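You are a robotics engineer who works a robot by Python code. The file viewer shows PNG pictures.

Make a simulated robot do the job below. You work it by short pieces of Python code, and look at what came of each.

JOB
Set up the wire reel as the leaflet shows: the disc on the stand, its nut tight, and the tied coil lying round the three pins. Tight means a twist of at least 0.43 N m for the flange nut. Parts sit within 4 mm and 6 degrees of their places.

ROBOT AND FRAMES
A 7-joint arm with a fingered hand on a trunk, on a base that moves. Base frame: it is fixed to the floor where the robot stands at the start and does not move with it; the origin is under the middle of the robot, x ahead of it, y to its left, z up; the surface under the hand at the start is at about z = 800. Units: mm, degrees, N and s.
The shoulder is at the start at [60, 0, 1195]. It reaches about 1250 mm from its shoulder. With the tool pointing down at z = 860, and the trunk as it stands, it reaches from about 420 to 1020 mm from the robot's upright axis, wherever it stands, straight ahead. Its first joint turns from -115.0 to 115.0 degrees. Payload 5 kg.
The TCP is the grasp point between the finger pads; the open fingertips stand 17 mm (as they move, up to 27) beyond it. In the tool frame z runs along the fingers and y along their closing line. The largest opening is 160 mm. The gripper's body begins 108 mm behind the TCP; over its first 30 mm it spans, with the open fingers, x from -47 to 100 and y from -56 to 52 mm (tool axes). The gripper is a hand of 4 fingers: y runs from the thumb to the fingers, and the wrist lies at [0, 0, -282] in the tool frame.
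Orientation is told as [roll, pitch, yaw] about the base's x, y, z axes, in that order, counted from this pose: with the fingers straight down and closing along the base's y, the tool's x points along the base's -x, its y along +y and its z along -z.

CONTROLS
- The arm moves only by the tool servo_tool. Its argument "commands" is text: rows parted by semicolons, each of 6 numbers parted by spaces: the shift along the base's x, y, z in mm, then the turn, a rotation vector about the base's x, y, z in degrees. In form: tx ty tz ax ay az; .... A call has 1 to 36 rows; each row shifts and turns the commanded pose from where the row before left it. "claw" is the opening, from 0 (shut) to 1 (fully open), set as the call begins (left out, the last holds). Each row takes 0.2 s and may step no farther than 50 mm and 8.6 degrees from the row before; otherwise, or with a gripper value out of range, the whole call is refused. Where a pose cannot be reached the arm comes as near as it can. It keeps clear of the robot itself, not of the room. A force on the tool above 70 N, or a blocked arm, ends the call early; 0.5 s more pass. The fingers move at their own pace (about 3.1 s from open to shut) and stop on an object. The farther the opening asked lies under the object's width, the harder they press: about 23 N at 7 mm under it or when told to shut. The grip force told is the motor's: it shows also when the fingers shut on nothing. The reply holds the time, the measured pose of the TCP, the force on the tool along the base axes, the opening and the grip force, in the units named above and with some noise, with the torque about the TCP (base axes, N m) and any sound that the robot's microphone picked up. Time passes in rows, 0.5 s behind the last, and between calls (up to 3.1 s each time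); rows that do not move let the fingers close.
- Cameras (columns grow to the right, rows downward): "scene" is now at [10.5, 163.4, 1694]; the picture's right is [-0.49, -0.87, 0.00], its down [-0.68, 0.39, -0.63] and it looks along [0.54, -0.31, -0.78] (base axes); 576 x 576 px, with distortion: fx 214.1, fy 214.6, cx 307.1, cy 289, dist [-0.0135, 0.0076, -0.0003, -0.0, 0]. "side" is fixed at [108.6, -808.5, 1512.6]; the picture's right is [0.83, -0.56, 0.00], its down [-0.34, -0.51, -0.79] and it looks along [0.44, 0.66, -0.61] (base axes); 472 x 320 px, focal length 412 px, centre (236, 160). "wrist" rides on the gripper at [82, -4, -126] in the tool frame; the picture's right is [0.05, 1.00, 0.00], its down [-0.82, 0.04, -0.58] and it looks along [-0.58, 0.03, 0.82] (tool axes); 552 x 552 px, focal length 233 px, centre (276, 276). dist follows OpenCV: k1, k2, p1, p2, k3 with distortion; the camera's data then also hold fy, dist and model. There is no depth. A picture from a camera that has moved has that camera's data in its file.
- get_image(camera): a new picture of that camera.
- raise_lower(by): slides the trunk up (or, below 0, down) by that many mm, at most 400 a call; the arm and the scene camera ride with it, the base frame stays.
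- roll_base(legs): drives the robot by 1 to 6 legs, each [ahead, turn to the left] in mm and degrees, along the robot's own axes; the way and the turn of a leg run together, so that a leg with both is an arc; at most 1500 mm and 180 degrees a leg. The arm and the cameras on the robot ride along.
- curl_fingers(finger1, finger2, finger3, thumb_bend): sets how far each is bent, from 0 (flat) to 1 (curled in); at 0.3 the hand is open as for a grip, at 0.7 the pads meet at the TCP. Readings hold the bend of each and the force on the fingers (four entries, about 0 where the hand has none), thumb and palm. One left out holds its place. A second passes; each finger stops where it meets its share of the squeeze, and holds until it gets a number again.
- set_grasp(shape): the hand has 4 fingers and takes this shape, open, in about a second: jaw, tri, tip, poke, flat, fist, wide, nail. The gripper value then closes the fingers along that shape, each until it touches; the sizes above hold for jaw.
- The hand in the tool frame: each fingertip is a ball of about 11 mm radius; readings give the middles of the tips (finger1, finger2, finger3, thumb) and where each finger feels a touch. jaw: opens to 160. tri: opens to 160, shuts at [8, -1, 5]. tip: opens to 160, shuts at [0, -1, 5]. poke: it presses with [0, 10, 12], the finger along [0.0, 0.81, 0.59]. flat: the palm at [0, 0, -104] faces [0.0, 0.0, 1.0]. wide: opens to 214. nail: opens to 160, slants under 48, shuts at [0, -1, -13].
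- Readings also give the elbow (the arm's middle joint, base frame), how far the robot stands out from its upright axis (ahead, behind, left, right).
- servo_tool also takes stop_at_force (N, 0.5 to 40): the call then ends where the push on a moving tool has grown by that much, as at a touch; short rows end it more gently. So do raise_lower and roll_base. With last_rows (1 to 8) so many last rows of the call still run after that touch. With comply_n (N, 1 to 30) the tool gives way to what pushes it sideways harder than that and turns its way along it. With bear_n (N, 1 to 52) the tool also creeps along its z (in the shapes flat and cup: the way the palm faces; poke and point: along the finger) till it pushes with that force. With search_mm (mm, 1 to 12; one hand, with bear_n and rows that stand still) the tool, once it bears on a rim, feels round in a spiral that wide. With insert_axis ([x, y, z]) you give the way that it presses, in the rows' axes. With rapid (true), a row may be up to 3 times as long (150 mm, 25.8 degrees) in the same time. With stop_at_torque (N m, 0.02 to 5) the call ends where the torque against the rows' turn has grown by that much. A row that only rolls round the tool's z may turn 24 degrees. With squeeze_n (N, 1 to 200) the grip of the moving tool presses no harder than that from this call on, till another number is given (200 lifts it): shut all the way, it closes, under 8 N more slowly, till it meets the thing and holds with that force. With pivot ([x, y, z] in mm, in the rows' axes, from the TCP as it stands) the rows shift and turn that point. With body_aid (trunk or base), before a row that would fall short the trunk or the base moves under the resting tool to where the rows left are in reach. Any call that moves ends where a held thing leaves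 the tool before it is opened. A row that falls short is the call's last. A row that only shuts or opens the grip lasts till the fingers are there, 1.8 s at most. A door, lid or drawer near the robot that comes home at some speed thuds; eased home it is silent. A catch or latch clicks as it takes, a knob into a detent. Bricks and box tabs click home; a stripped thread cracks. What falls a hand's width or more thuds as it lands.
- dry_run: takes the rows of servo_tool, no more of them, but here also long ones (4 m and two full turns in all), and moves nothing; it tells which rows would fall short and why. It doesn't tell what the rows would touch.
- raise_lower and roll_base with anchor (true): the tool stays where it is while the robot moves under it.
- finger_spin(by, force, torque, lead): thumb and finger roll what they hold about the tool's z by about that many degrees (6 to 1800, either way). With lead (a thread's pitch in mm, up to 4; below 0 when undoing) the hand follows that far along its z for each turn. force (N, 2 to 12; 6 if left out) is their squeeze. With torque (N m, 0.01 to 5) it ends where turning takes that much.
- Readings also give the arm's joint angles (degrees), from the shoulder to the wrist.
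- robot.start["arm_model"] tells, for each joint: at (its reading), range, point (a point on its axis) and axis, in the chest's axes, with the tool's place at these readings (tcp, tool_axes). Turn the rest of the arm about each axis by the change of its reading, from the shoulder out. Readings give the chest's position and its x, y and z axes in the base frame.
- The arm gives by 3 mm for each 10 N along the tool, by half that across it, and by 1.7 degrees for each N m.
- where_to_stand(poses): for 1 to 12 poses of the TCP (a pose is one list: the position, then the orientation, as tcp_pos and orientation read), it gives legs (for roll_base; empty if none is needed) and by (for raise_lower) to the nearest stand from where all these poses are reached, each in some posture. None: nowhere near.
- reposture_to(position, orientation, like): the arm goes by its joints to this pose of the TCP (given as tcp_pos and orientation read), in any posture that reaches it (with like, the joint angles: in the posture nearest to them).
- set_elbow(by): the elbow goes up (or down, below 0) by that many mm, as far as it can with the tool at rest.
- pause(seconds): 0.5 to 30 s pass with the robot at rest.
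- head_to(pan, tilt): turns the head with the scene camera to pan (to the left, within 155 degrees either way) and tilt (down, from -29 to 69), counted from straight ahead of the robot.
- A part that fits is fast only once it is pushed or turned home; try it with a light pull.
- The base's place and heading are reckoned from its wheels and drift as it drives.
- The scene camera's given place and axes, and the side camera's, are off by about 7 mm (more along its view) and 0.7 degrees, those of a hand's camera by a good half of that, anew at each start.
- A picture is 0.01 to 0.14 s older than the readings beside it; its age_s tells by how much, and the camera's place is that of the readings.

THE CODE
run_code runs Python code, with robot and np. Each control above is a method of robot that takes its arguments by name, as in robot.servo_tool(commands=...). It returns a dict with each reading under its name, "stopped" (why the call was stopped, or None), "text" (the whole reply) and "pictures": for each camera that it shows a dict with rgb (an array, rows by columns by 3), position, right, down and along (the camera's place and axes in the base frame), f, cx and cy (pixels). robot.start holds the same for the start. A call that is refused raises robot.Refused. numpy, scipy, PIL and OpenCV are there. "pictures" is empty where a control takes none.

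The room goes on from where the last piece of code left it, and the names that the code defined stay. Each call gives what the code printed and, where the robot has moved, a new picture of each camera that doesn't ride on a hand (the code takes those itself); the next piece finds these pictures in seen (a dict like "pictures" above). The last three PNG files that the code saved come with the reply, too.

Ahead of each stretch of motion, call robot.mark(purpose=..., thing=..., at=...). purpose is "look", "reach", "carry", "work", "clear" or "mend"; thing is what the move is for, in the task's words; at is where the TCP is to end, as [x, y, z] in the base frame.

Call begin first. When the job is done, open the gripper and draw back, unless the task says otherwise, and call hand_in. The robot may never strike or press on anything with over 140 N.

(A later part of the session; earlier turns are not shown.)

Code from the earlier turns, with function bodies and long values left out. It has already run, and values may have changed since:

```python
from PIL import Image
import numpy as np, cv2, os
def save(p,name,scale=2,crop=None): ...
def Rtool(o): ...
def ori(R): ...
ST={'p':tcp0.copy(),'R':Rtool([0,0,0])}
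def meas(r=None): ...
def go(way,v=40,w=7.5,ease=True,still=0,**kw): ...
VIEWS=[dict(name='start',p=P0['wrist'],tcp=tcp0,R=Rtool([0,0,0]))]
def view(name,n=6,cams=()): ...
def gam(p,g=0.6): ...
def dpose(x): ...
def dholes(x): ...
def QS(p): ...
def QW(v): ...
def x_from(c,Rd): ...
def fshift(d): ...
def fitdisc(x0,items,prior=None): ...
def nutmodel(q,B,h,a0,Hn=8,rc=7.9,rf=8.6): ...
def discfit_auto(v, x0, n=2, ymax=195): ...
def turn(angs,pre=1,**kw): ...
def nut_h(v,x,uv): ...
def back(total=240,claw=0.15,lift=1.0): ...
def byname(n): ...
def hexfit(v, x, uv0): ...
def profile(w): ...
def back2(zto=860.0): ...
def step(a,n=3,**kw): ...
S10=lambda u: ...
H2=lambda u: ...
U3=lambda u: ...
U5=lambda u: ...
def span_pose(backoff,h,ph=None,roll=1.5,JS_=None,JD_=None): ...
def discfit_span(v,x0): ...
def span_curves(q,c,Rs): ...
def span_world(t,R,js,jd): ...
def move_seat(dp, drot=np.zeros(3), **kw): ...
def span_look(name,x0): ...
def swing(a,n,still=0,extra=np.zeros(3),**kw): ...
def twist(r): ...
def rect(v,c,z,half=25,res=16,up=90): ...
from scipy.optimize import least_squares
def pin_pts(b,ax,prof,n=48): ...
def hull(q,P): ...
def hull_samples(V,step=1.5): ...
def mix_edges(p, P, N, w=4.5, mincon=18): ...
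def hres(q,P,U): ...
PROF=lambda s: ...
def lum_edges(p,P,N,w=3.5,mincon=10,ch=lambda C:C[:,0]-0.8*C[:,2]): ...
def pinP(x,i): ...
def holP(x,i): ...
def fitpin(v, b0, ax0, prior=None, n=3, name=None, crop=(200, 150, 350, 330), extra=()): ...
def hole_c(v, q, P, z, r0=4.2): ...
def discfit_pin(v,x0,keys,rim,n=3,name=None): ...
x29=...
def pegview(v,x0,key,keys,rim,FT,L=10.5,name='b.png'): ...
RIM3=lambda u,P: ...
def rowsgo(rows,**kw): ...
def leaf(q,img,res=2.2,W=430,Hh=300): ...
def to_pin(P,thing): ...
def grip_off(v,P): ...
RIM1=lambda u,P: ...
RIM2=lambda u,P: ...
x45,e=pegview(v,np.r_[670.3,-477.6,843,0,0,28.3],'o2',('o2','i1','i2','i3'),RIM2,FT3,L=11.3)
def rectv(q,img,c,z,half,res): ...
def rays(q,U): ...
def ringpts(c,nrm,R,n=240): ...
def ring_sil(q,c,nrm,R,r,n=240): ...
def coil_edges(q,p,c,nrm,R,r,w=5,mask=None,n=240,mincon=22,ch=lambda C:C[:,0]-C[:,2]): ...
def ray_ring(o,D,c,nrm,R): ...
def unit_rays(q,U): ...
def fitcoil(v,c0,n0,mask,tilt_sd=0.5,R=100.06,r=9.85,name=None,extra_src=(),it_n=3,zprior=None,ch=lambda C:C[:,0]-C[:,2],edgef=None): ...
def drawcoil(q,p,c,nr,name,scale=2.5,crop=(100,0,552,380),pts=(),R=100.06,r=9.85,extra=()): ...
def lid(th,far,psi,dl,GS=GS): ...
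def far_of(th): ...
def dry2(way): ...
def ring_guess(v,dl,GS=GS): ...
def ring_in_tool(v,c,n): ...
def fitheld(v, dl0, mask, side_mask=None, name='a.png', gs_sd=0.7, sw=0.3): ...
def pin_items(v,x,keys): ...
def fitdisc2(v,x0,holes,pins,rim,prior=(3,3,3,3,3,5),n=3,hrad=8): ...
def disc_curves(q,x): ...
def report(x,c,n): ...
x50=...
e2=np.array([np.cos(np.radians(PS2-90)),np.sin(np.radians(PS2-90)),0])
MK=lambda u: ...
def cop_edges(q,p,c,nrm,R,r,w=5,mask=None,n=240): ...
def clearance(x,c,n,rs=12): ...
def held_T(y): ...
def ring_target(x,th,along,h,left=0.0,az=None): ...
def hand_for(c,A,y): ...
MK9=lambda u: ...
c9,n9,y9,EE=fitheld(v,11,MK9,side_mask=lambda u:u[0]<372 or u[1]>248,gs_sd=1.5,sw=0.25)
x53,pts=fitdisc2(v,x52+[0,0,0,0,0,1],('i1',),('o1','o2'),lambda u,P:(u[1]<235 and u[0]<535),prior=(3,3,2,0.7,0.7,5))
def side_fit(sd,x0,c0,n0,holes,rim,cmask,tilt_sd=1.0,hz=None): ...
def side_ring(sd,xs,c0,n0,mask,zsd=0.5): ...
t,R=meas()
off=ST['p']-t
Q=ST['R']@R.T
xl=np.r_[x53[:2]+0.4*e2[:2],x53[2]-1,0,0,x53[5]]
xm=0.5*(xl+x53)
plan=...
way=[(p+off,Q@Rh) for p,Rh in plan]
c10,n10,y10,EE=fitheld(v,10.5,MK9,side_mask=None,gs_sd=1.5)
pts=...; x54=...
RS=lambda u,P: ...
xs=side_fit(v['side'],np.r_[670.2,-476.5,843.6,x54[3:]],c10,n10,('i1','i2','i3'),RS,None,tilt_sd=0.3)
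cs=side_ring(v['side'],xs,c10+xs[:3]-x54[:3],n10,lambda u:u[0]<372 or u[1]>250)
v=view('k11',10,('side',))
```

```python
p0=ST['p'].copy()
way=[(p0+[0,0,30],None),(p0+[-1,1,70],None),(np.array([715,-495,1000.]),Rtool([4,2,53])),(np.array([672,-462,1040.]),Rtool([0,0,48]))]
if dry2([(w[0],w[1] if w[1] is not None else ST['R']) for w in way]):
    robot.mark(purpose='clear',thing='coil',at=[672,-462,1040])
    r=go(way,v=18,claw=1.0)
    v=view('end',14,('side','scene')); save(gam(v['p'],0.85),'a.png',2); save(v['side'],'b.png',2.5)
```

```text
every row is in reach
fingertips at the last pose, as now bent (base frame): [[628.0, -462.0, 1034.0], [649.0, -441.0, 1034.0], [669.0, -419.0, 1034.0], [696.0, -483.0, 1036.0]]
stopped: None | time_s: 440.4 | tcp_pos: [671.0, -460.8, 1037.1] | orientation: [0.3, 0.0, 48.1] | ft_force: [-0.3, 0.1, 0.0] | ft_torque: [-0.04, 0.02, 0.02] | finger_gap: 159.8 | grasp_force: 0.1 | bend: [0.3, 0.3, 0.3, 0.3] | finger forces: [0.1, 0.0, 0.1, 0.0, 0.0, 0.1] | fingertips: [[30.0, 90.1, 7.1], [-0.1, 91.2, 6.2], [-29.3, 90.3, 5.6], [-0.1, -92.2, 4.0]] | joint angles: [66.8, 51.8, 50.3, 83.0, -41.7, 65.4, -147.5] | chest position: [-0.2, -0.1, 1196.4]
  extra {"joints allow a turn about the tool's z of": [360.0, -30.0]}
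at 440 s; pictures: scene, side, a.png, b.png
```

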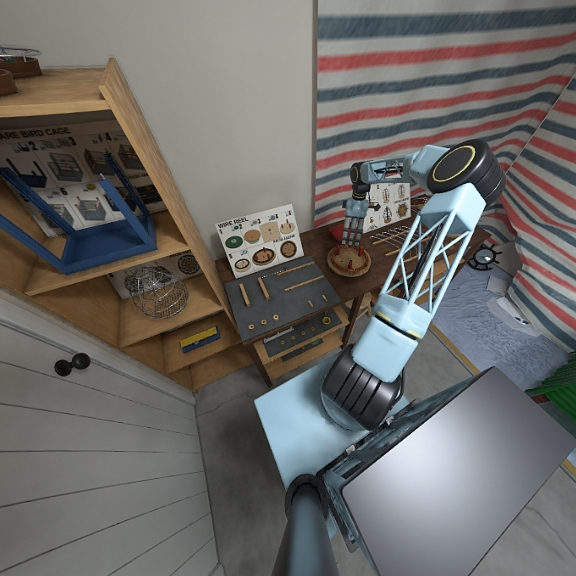

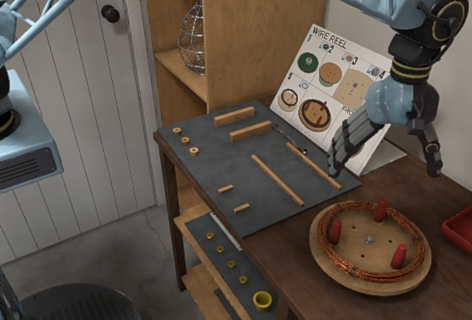

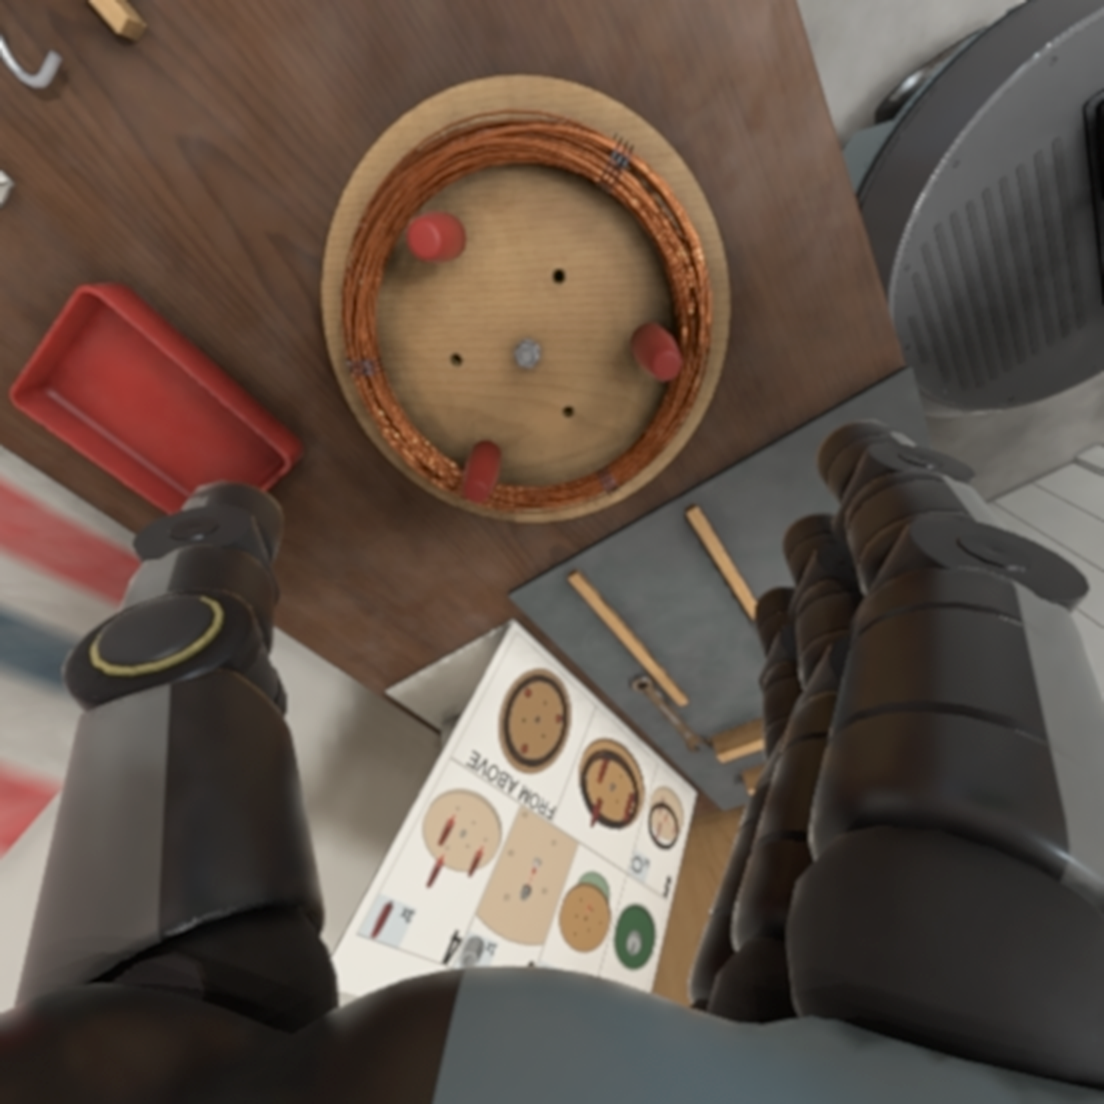

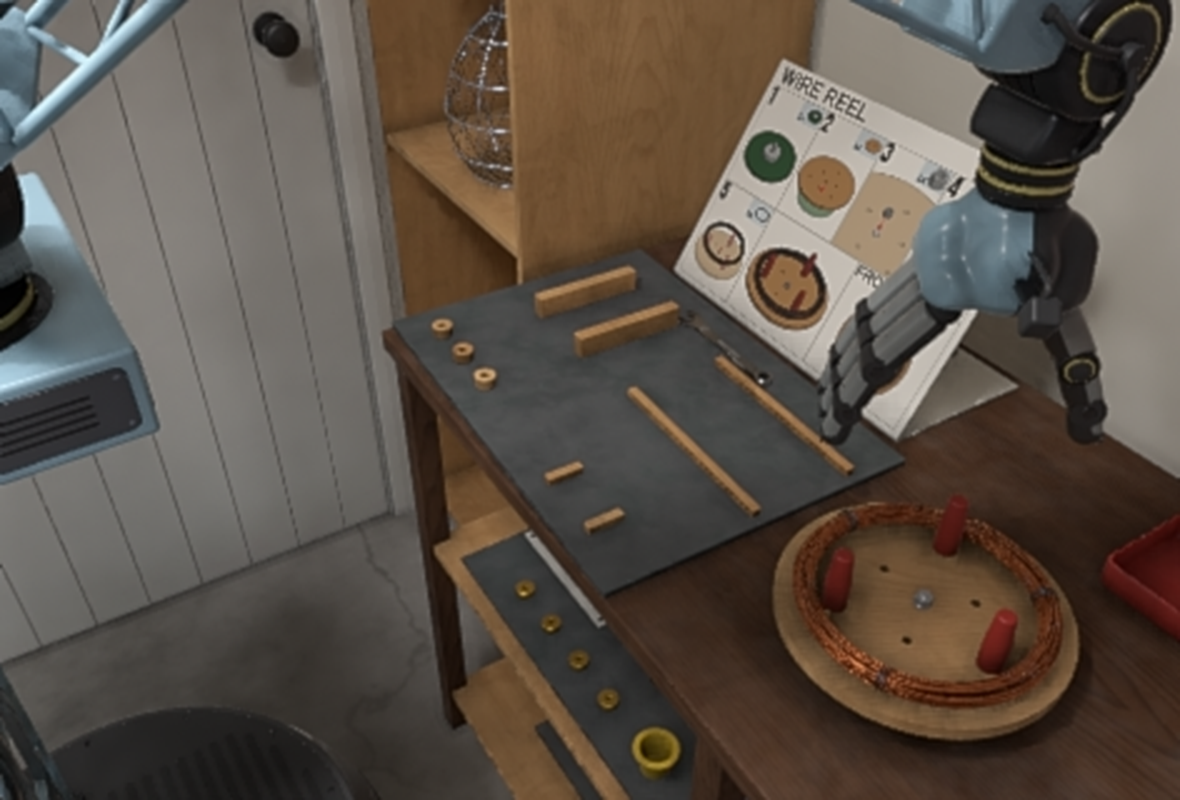

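```python
v=VIEWS[-1]; q=QW(v)
x60,pts=fitdisc2(v,np.r_[670.8,-477.5,844,0,0,28.5],('i1','i2','i3'),('o1','o2','o3'),lambda u,P:u[1]<235,prior=(3,3,3,2,2,5),hrad=6)
dc,Rd=dpose(x60)
c,n=fitcoil(v,dc+10.5*Rd[:,2],Rd[:,2],None,tilt_sd=0.3,edgef=cop_edges,zprior=(dc[2]+10.5,0.7)); report(x60,c,n); print(clearance(x60,c,n))
drawcoil(q,v['p'],c,n,'a.png',5,(150,28,380,270),extra=disc_curves(q,x60))
for k in('o1','o2','o3'):
    b,a=fitpin(v,dholes(x60)[k],Rd[:,2],prior=lambda b,a,k=k:list((b-dholes(x60)[k])[:2]/0.3)+[(b-dholes(x60)[k])[2]/3]); print(k,'foot - hole',b-dholes(x60)[k])
xs=side_fit(v['side'],np.r_[670.2,-476.5,843.3,0,0,28.5],c,n,('i1','i2','i3'),RS,None,tilt_sd=0.3)
cs=side_ring(v['side'],xs,c+xs[:3]-x60[:3],n,None); report(xs,cs,n)
# the nut's flats, from the nearest pictures before and after the pins went in
ims=[rect(byname(nm)[0],cc,zz,half=16,res=14) for nm,cc,zz in (('loaded',(670.7,-479),852.5),('p1e',x29[:2],x29[2]+10),('p3e',x45[:2],x45[2]+10),('k7',x50[:2],x50[2]+10),('end',x60[:2],x60[2]+10))]
im=np.hstack(ims).copy()
for i in range(5):
    a=np.radians(62.5+30+60*np.arange(7)); P=np.stack([448*i+224+14*7.5*np.cos(a+np.radians(30)),224-14*7.5*np.sin(a+np.radians(30))],1) if False else np.stack([448*i+224+14*7.5*np.cos(np.radians(62.5+60*np.arange(7))),224-14*7.5*np.sin(np.radians(62.5+60*np.arange(7)))],1)
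    cv2.polylines(im,[P.astype(np.int32)],False,(0,255,255),1,cv2.LINE_AA)
Image.fromarray(im).save('b.png')
s0=robot.start['pictures']
A=np.hstack([s0['side']['rgb'],v['side']['rgb']]); B=np.hstack([s0['scene']['rgb'][150:400,180:520],v['scene']['rgb'][150:400,180:520]])
W=1888; A=cv2.resize(A,(W,640),interpolation=cv2.INTER_CUBIC); B=cv2.resize(B,(W,694),interpolation=cv2.INTER_CUBIC); Image.fromarray(np.vstack([A,B]).astype(np.uint8)).save('c.png')
```

```text
disc [ 669.14 -476.67  844.99    0.14    0.14   28.22] rms 0.23 sd [0.12 0.12 0.34 0.23 0.2  0.15]
coil [ 668.83 -476.79  853.57] normal [ 0. -0.  1.] tilt 0.24 rms 0.85 sd [0.33 0.3  0.57 0.33 0.38] [435]
far section: along 39.4 left 91.6 height 8.4 | centre along -0.2 left -0.3 height 8.6 | tilt to disc 0.1
{'o1': np.float64(3.3), 'o2': np.float64(3.4), 'o3': np.float64(2.9)}
pin foot [ 664.65 -550.95  843.9 ] axis(deg off up) [0.2  0.06] sd [0.35 0.26 2.66 0.49 0.34] rms px 0.33 86
o1 foot - hole [ 0.27 -0.13 -0.92]
pin foot [ 607.11 -435.49  847.3 ] axis(deg off up) [ 0.4 -0.7] sd [0.25 0.29 1.7  0.45 0.58] rms px 0.28 82
o2 foot - hole [-0.2  -0.01  2.06]
pin foot [ 735.89 -443.66  846.04] axis(deg off up) [-0.48 -0.89] sd [0.43 0.29 1.44 0.67 0.75] rms px 0.46 81
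o3 foot - hole [0.15 0.07 1.14]
disc [ 670.22 -476.07  843.41   -0.12   -0.22   28.21] rms 0.68 sd [0.53 0.4  0.33 0.3  0.35 0.61]
disc [ 670.11 -476.07  843.51   -0.19   -0.35   28.14] rms 0.6 sd [0.53 0.4  0.32 0.28 0.3  0.65]
far section: along 100.2 left 13.9 height 7.4 | centre along 1.1 left 0.5 height 8.5 | tilt to disc 0.6
at 440 s; pictures: a.png, c.png
```

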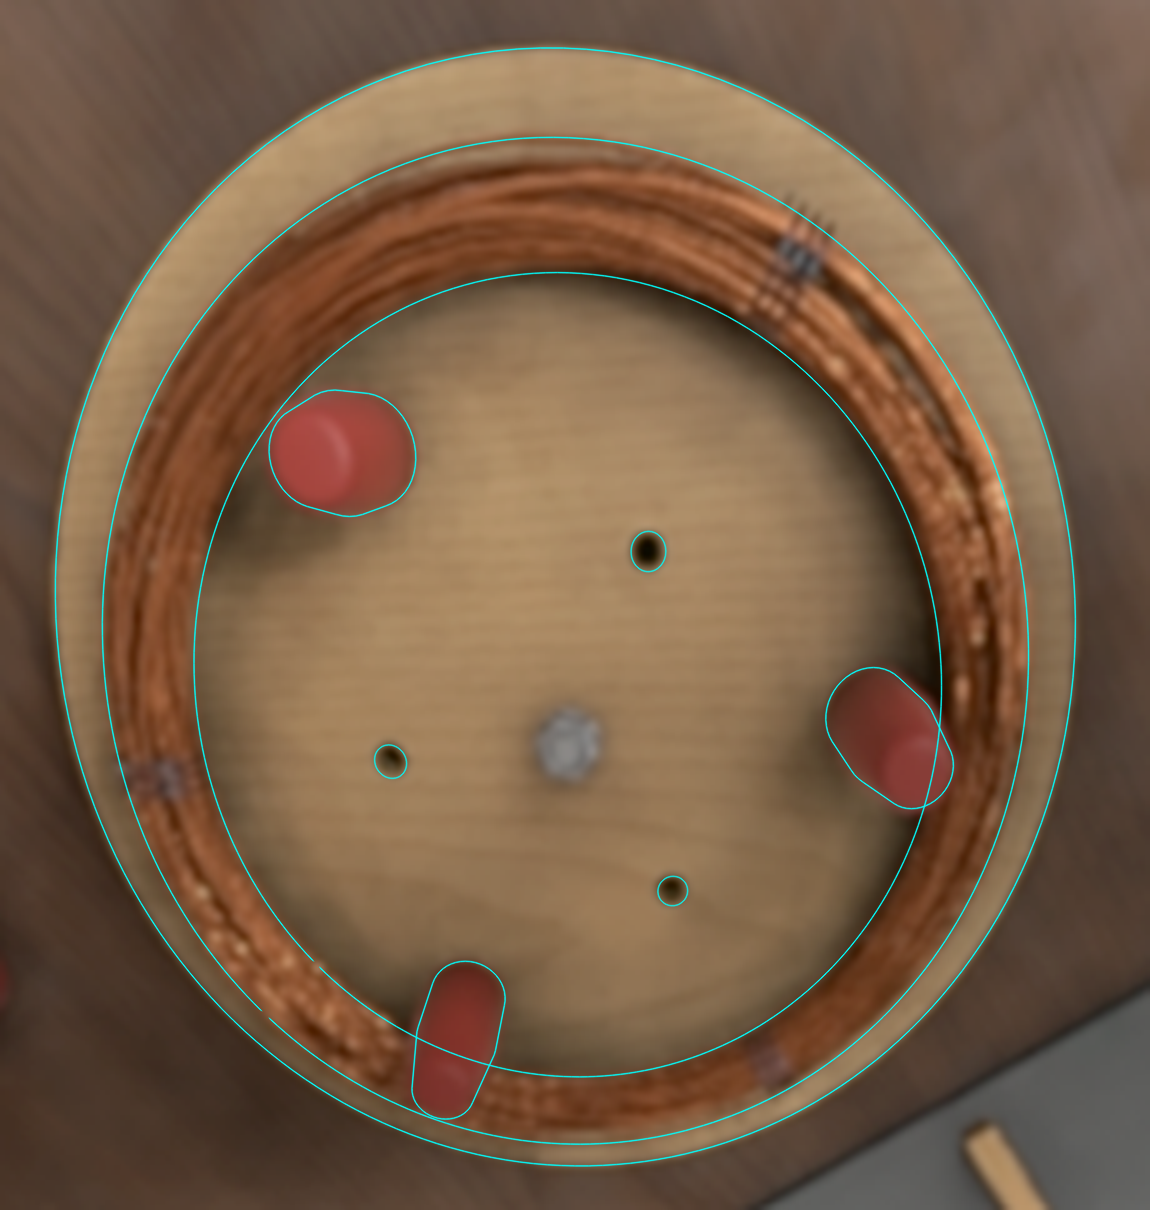

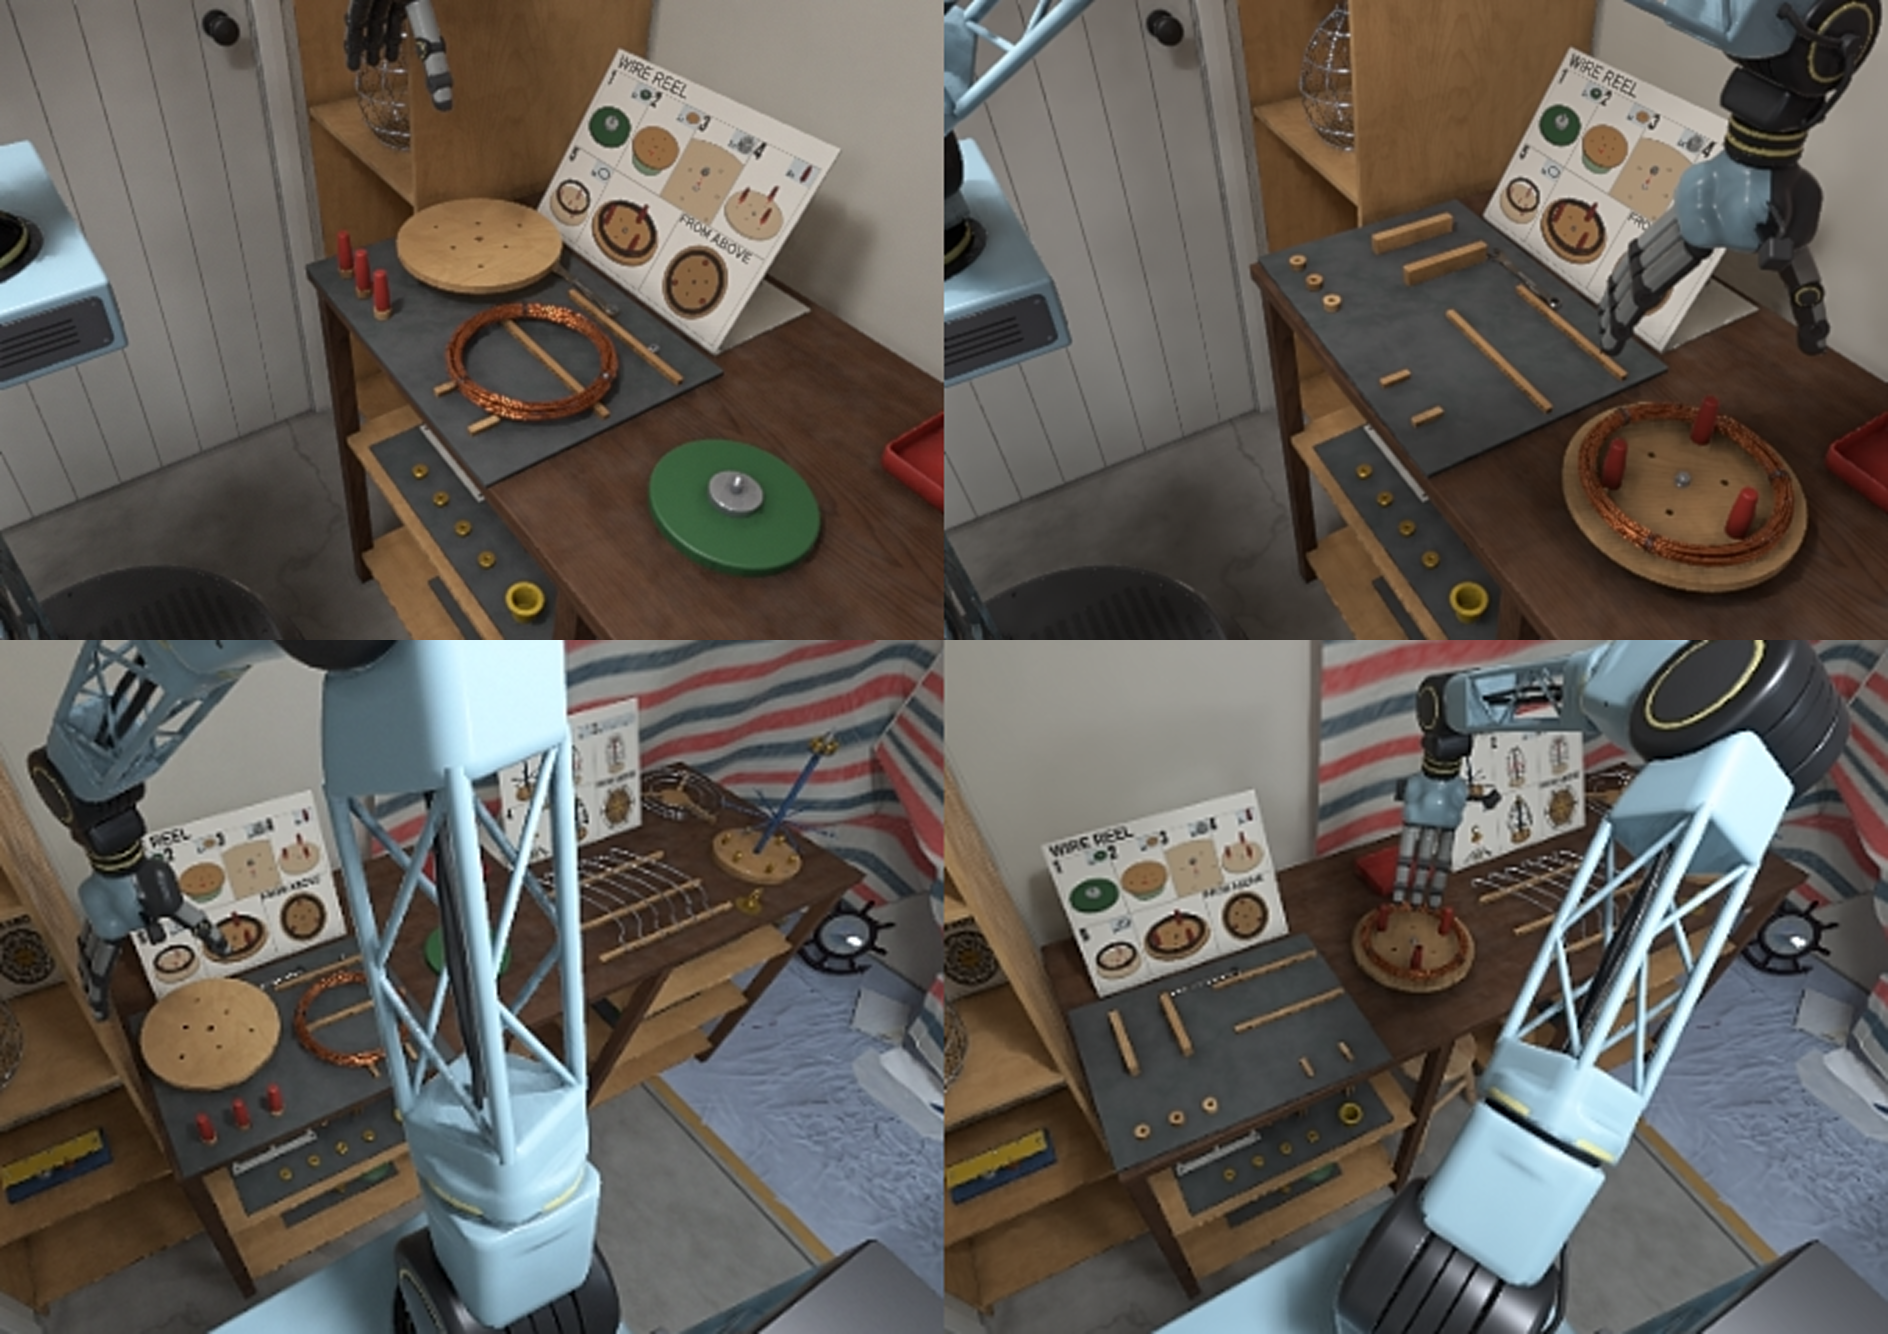

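Request:
hand_in()

```text
Handed in.
```

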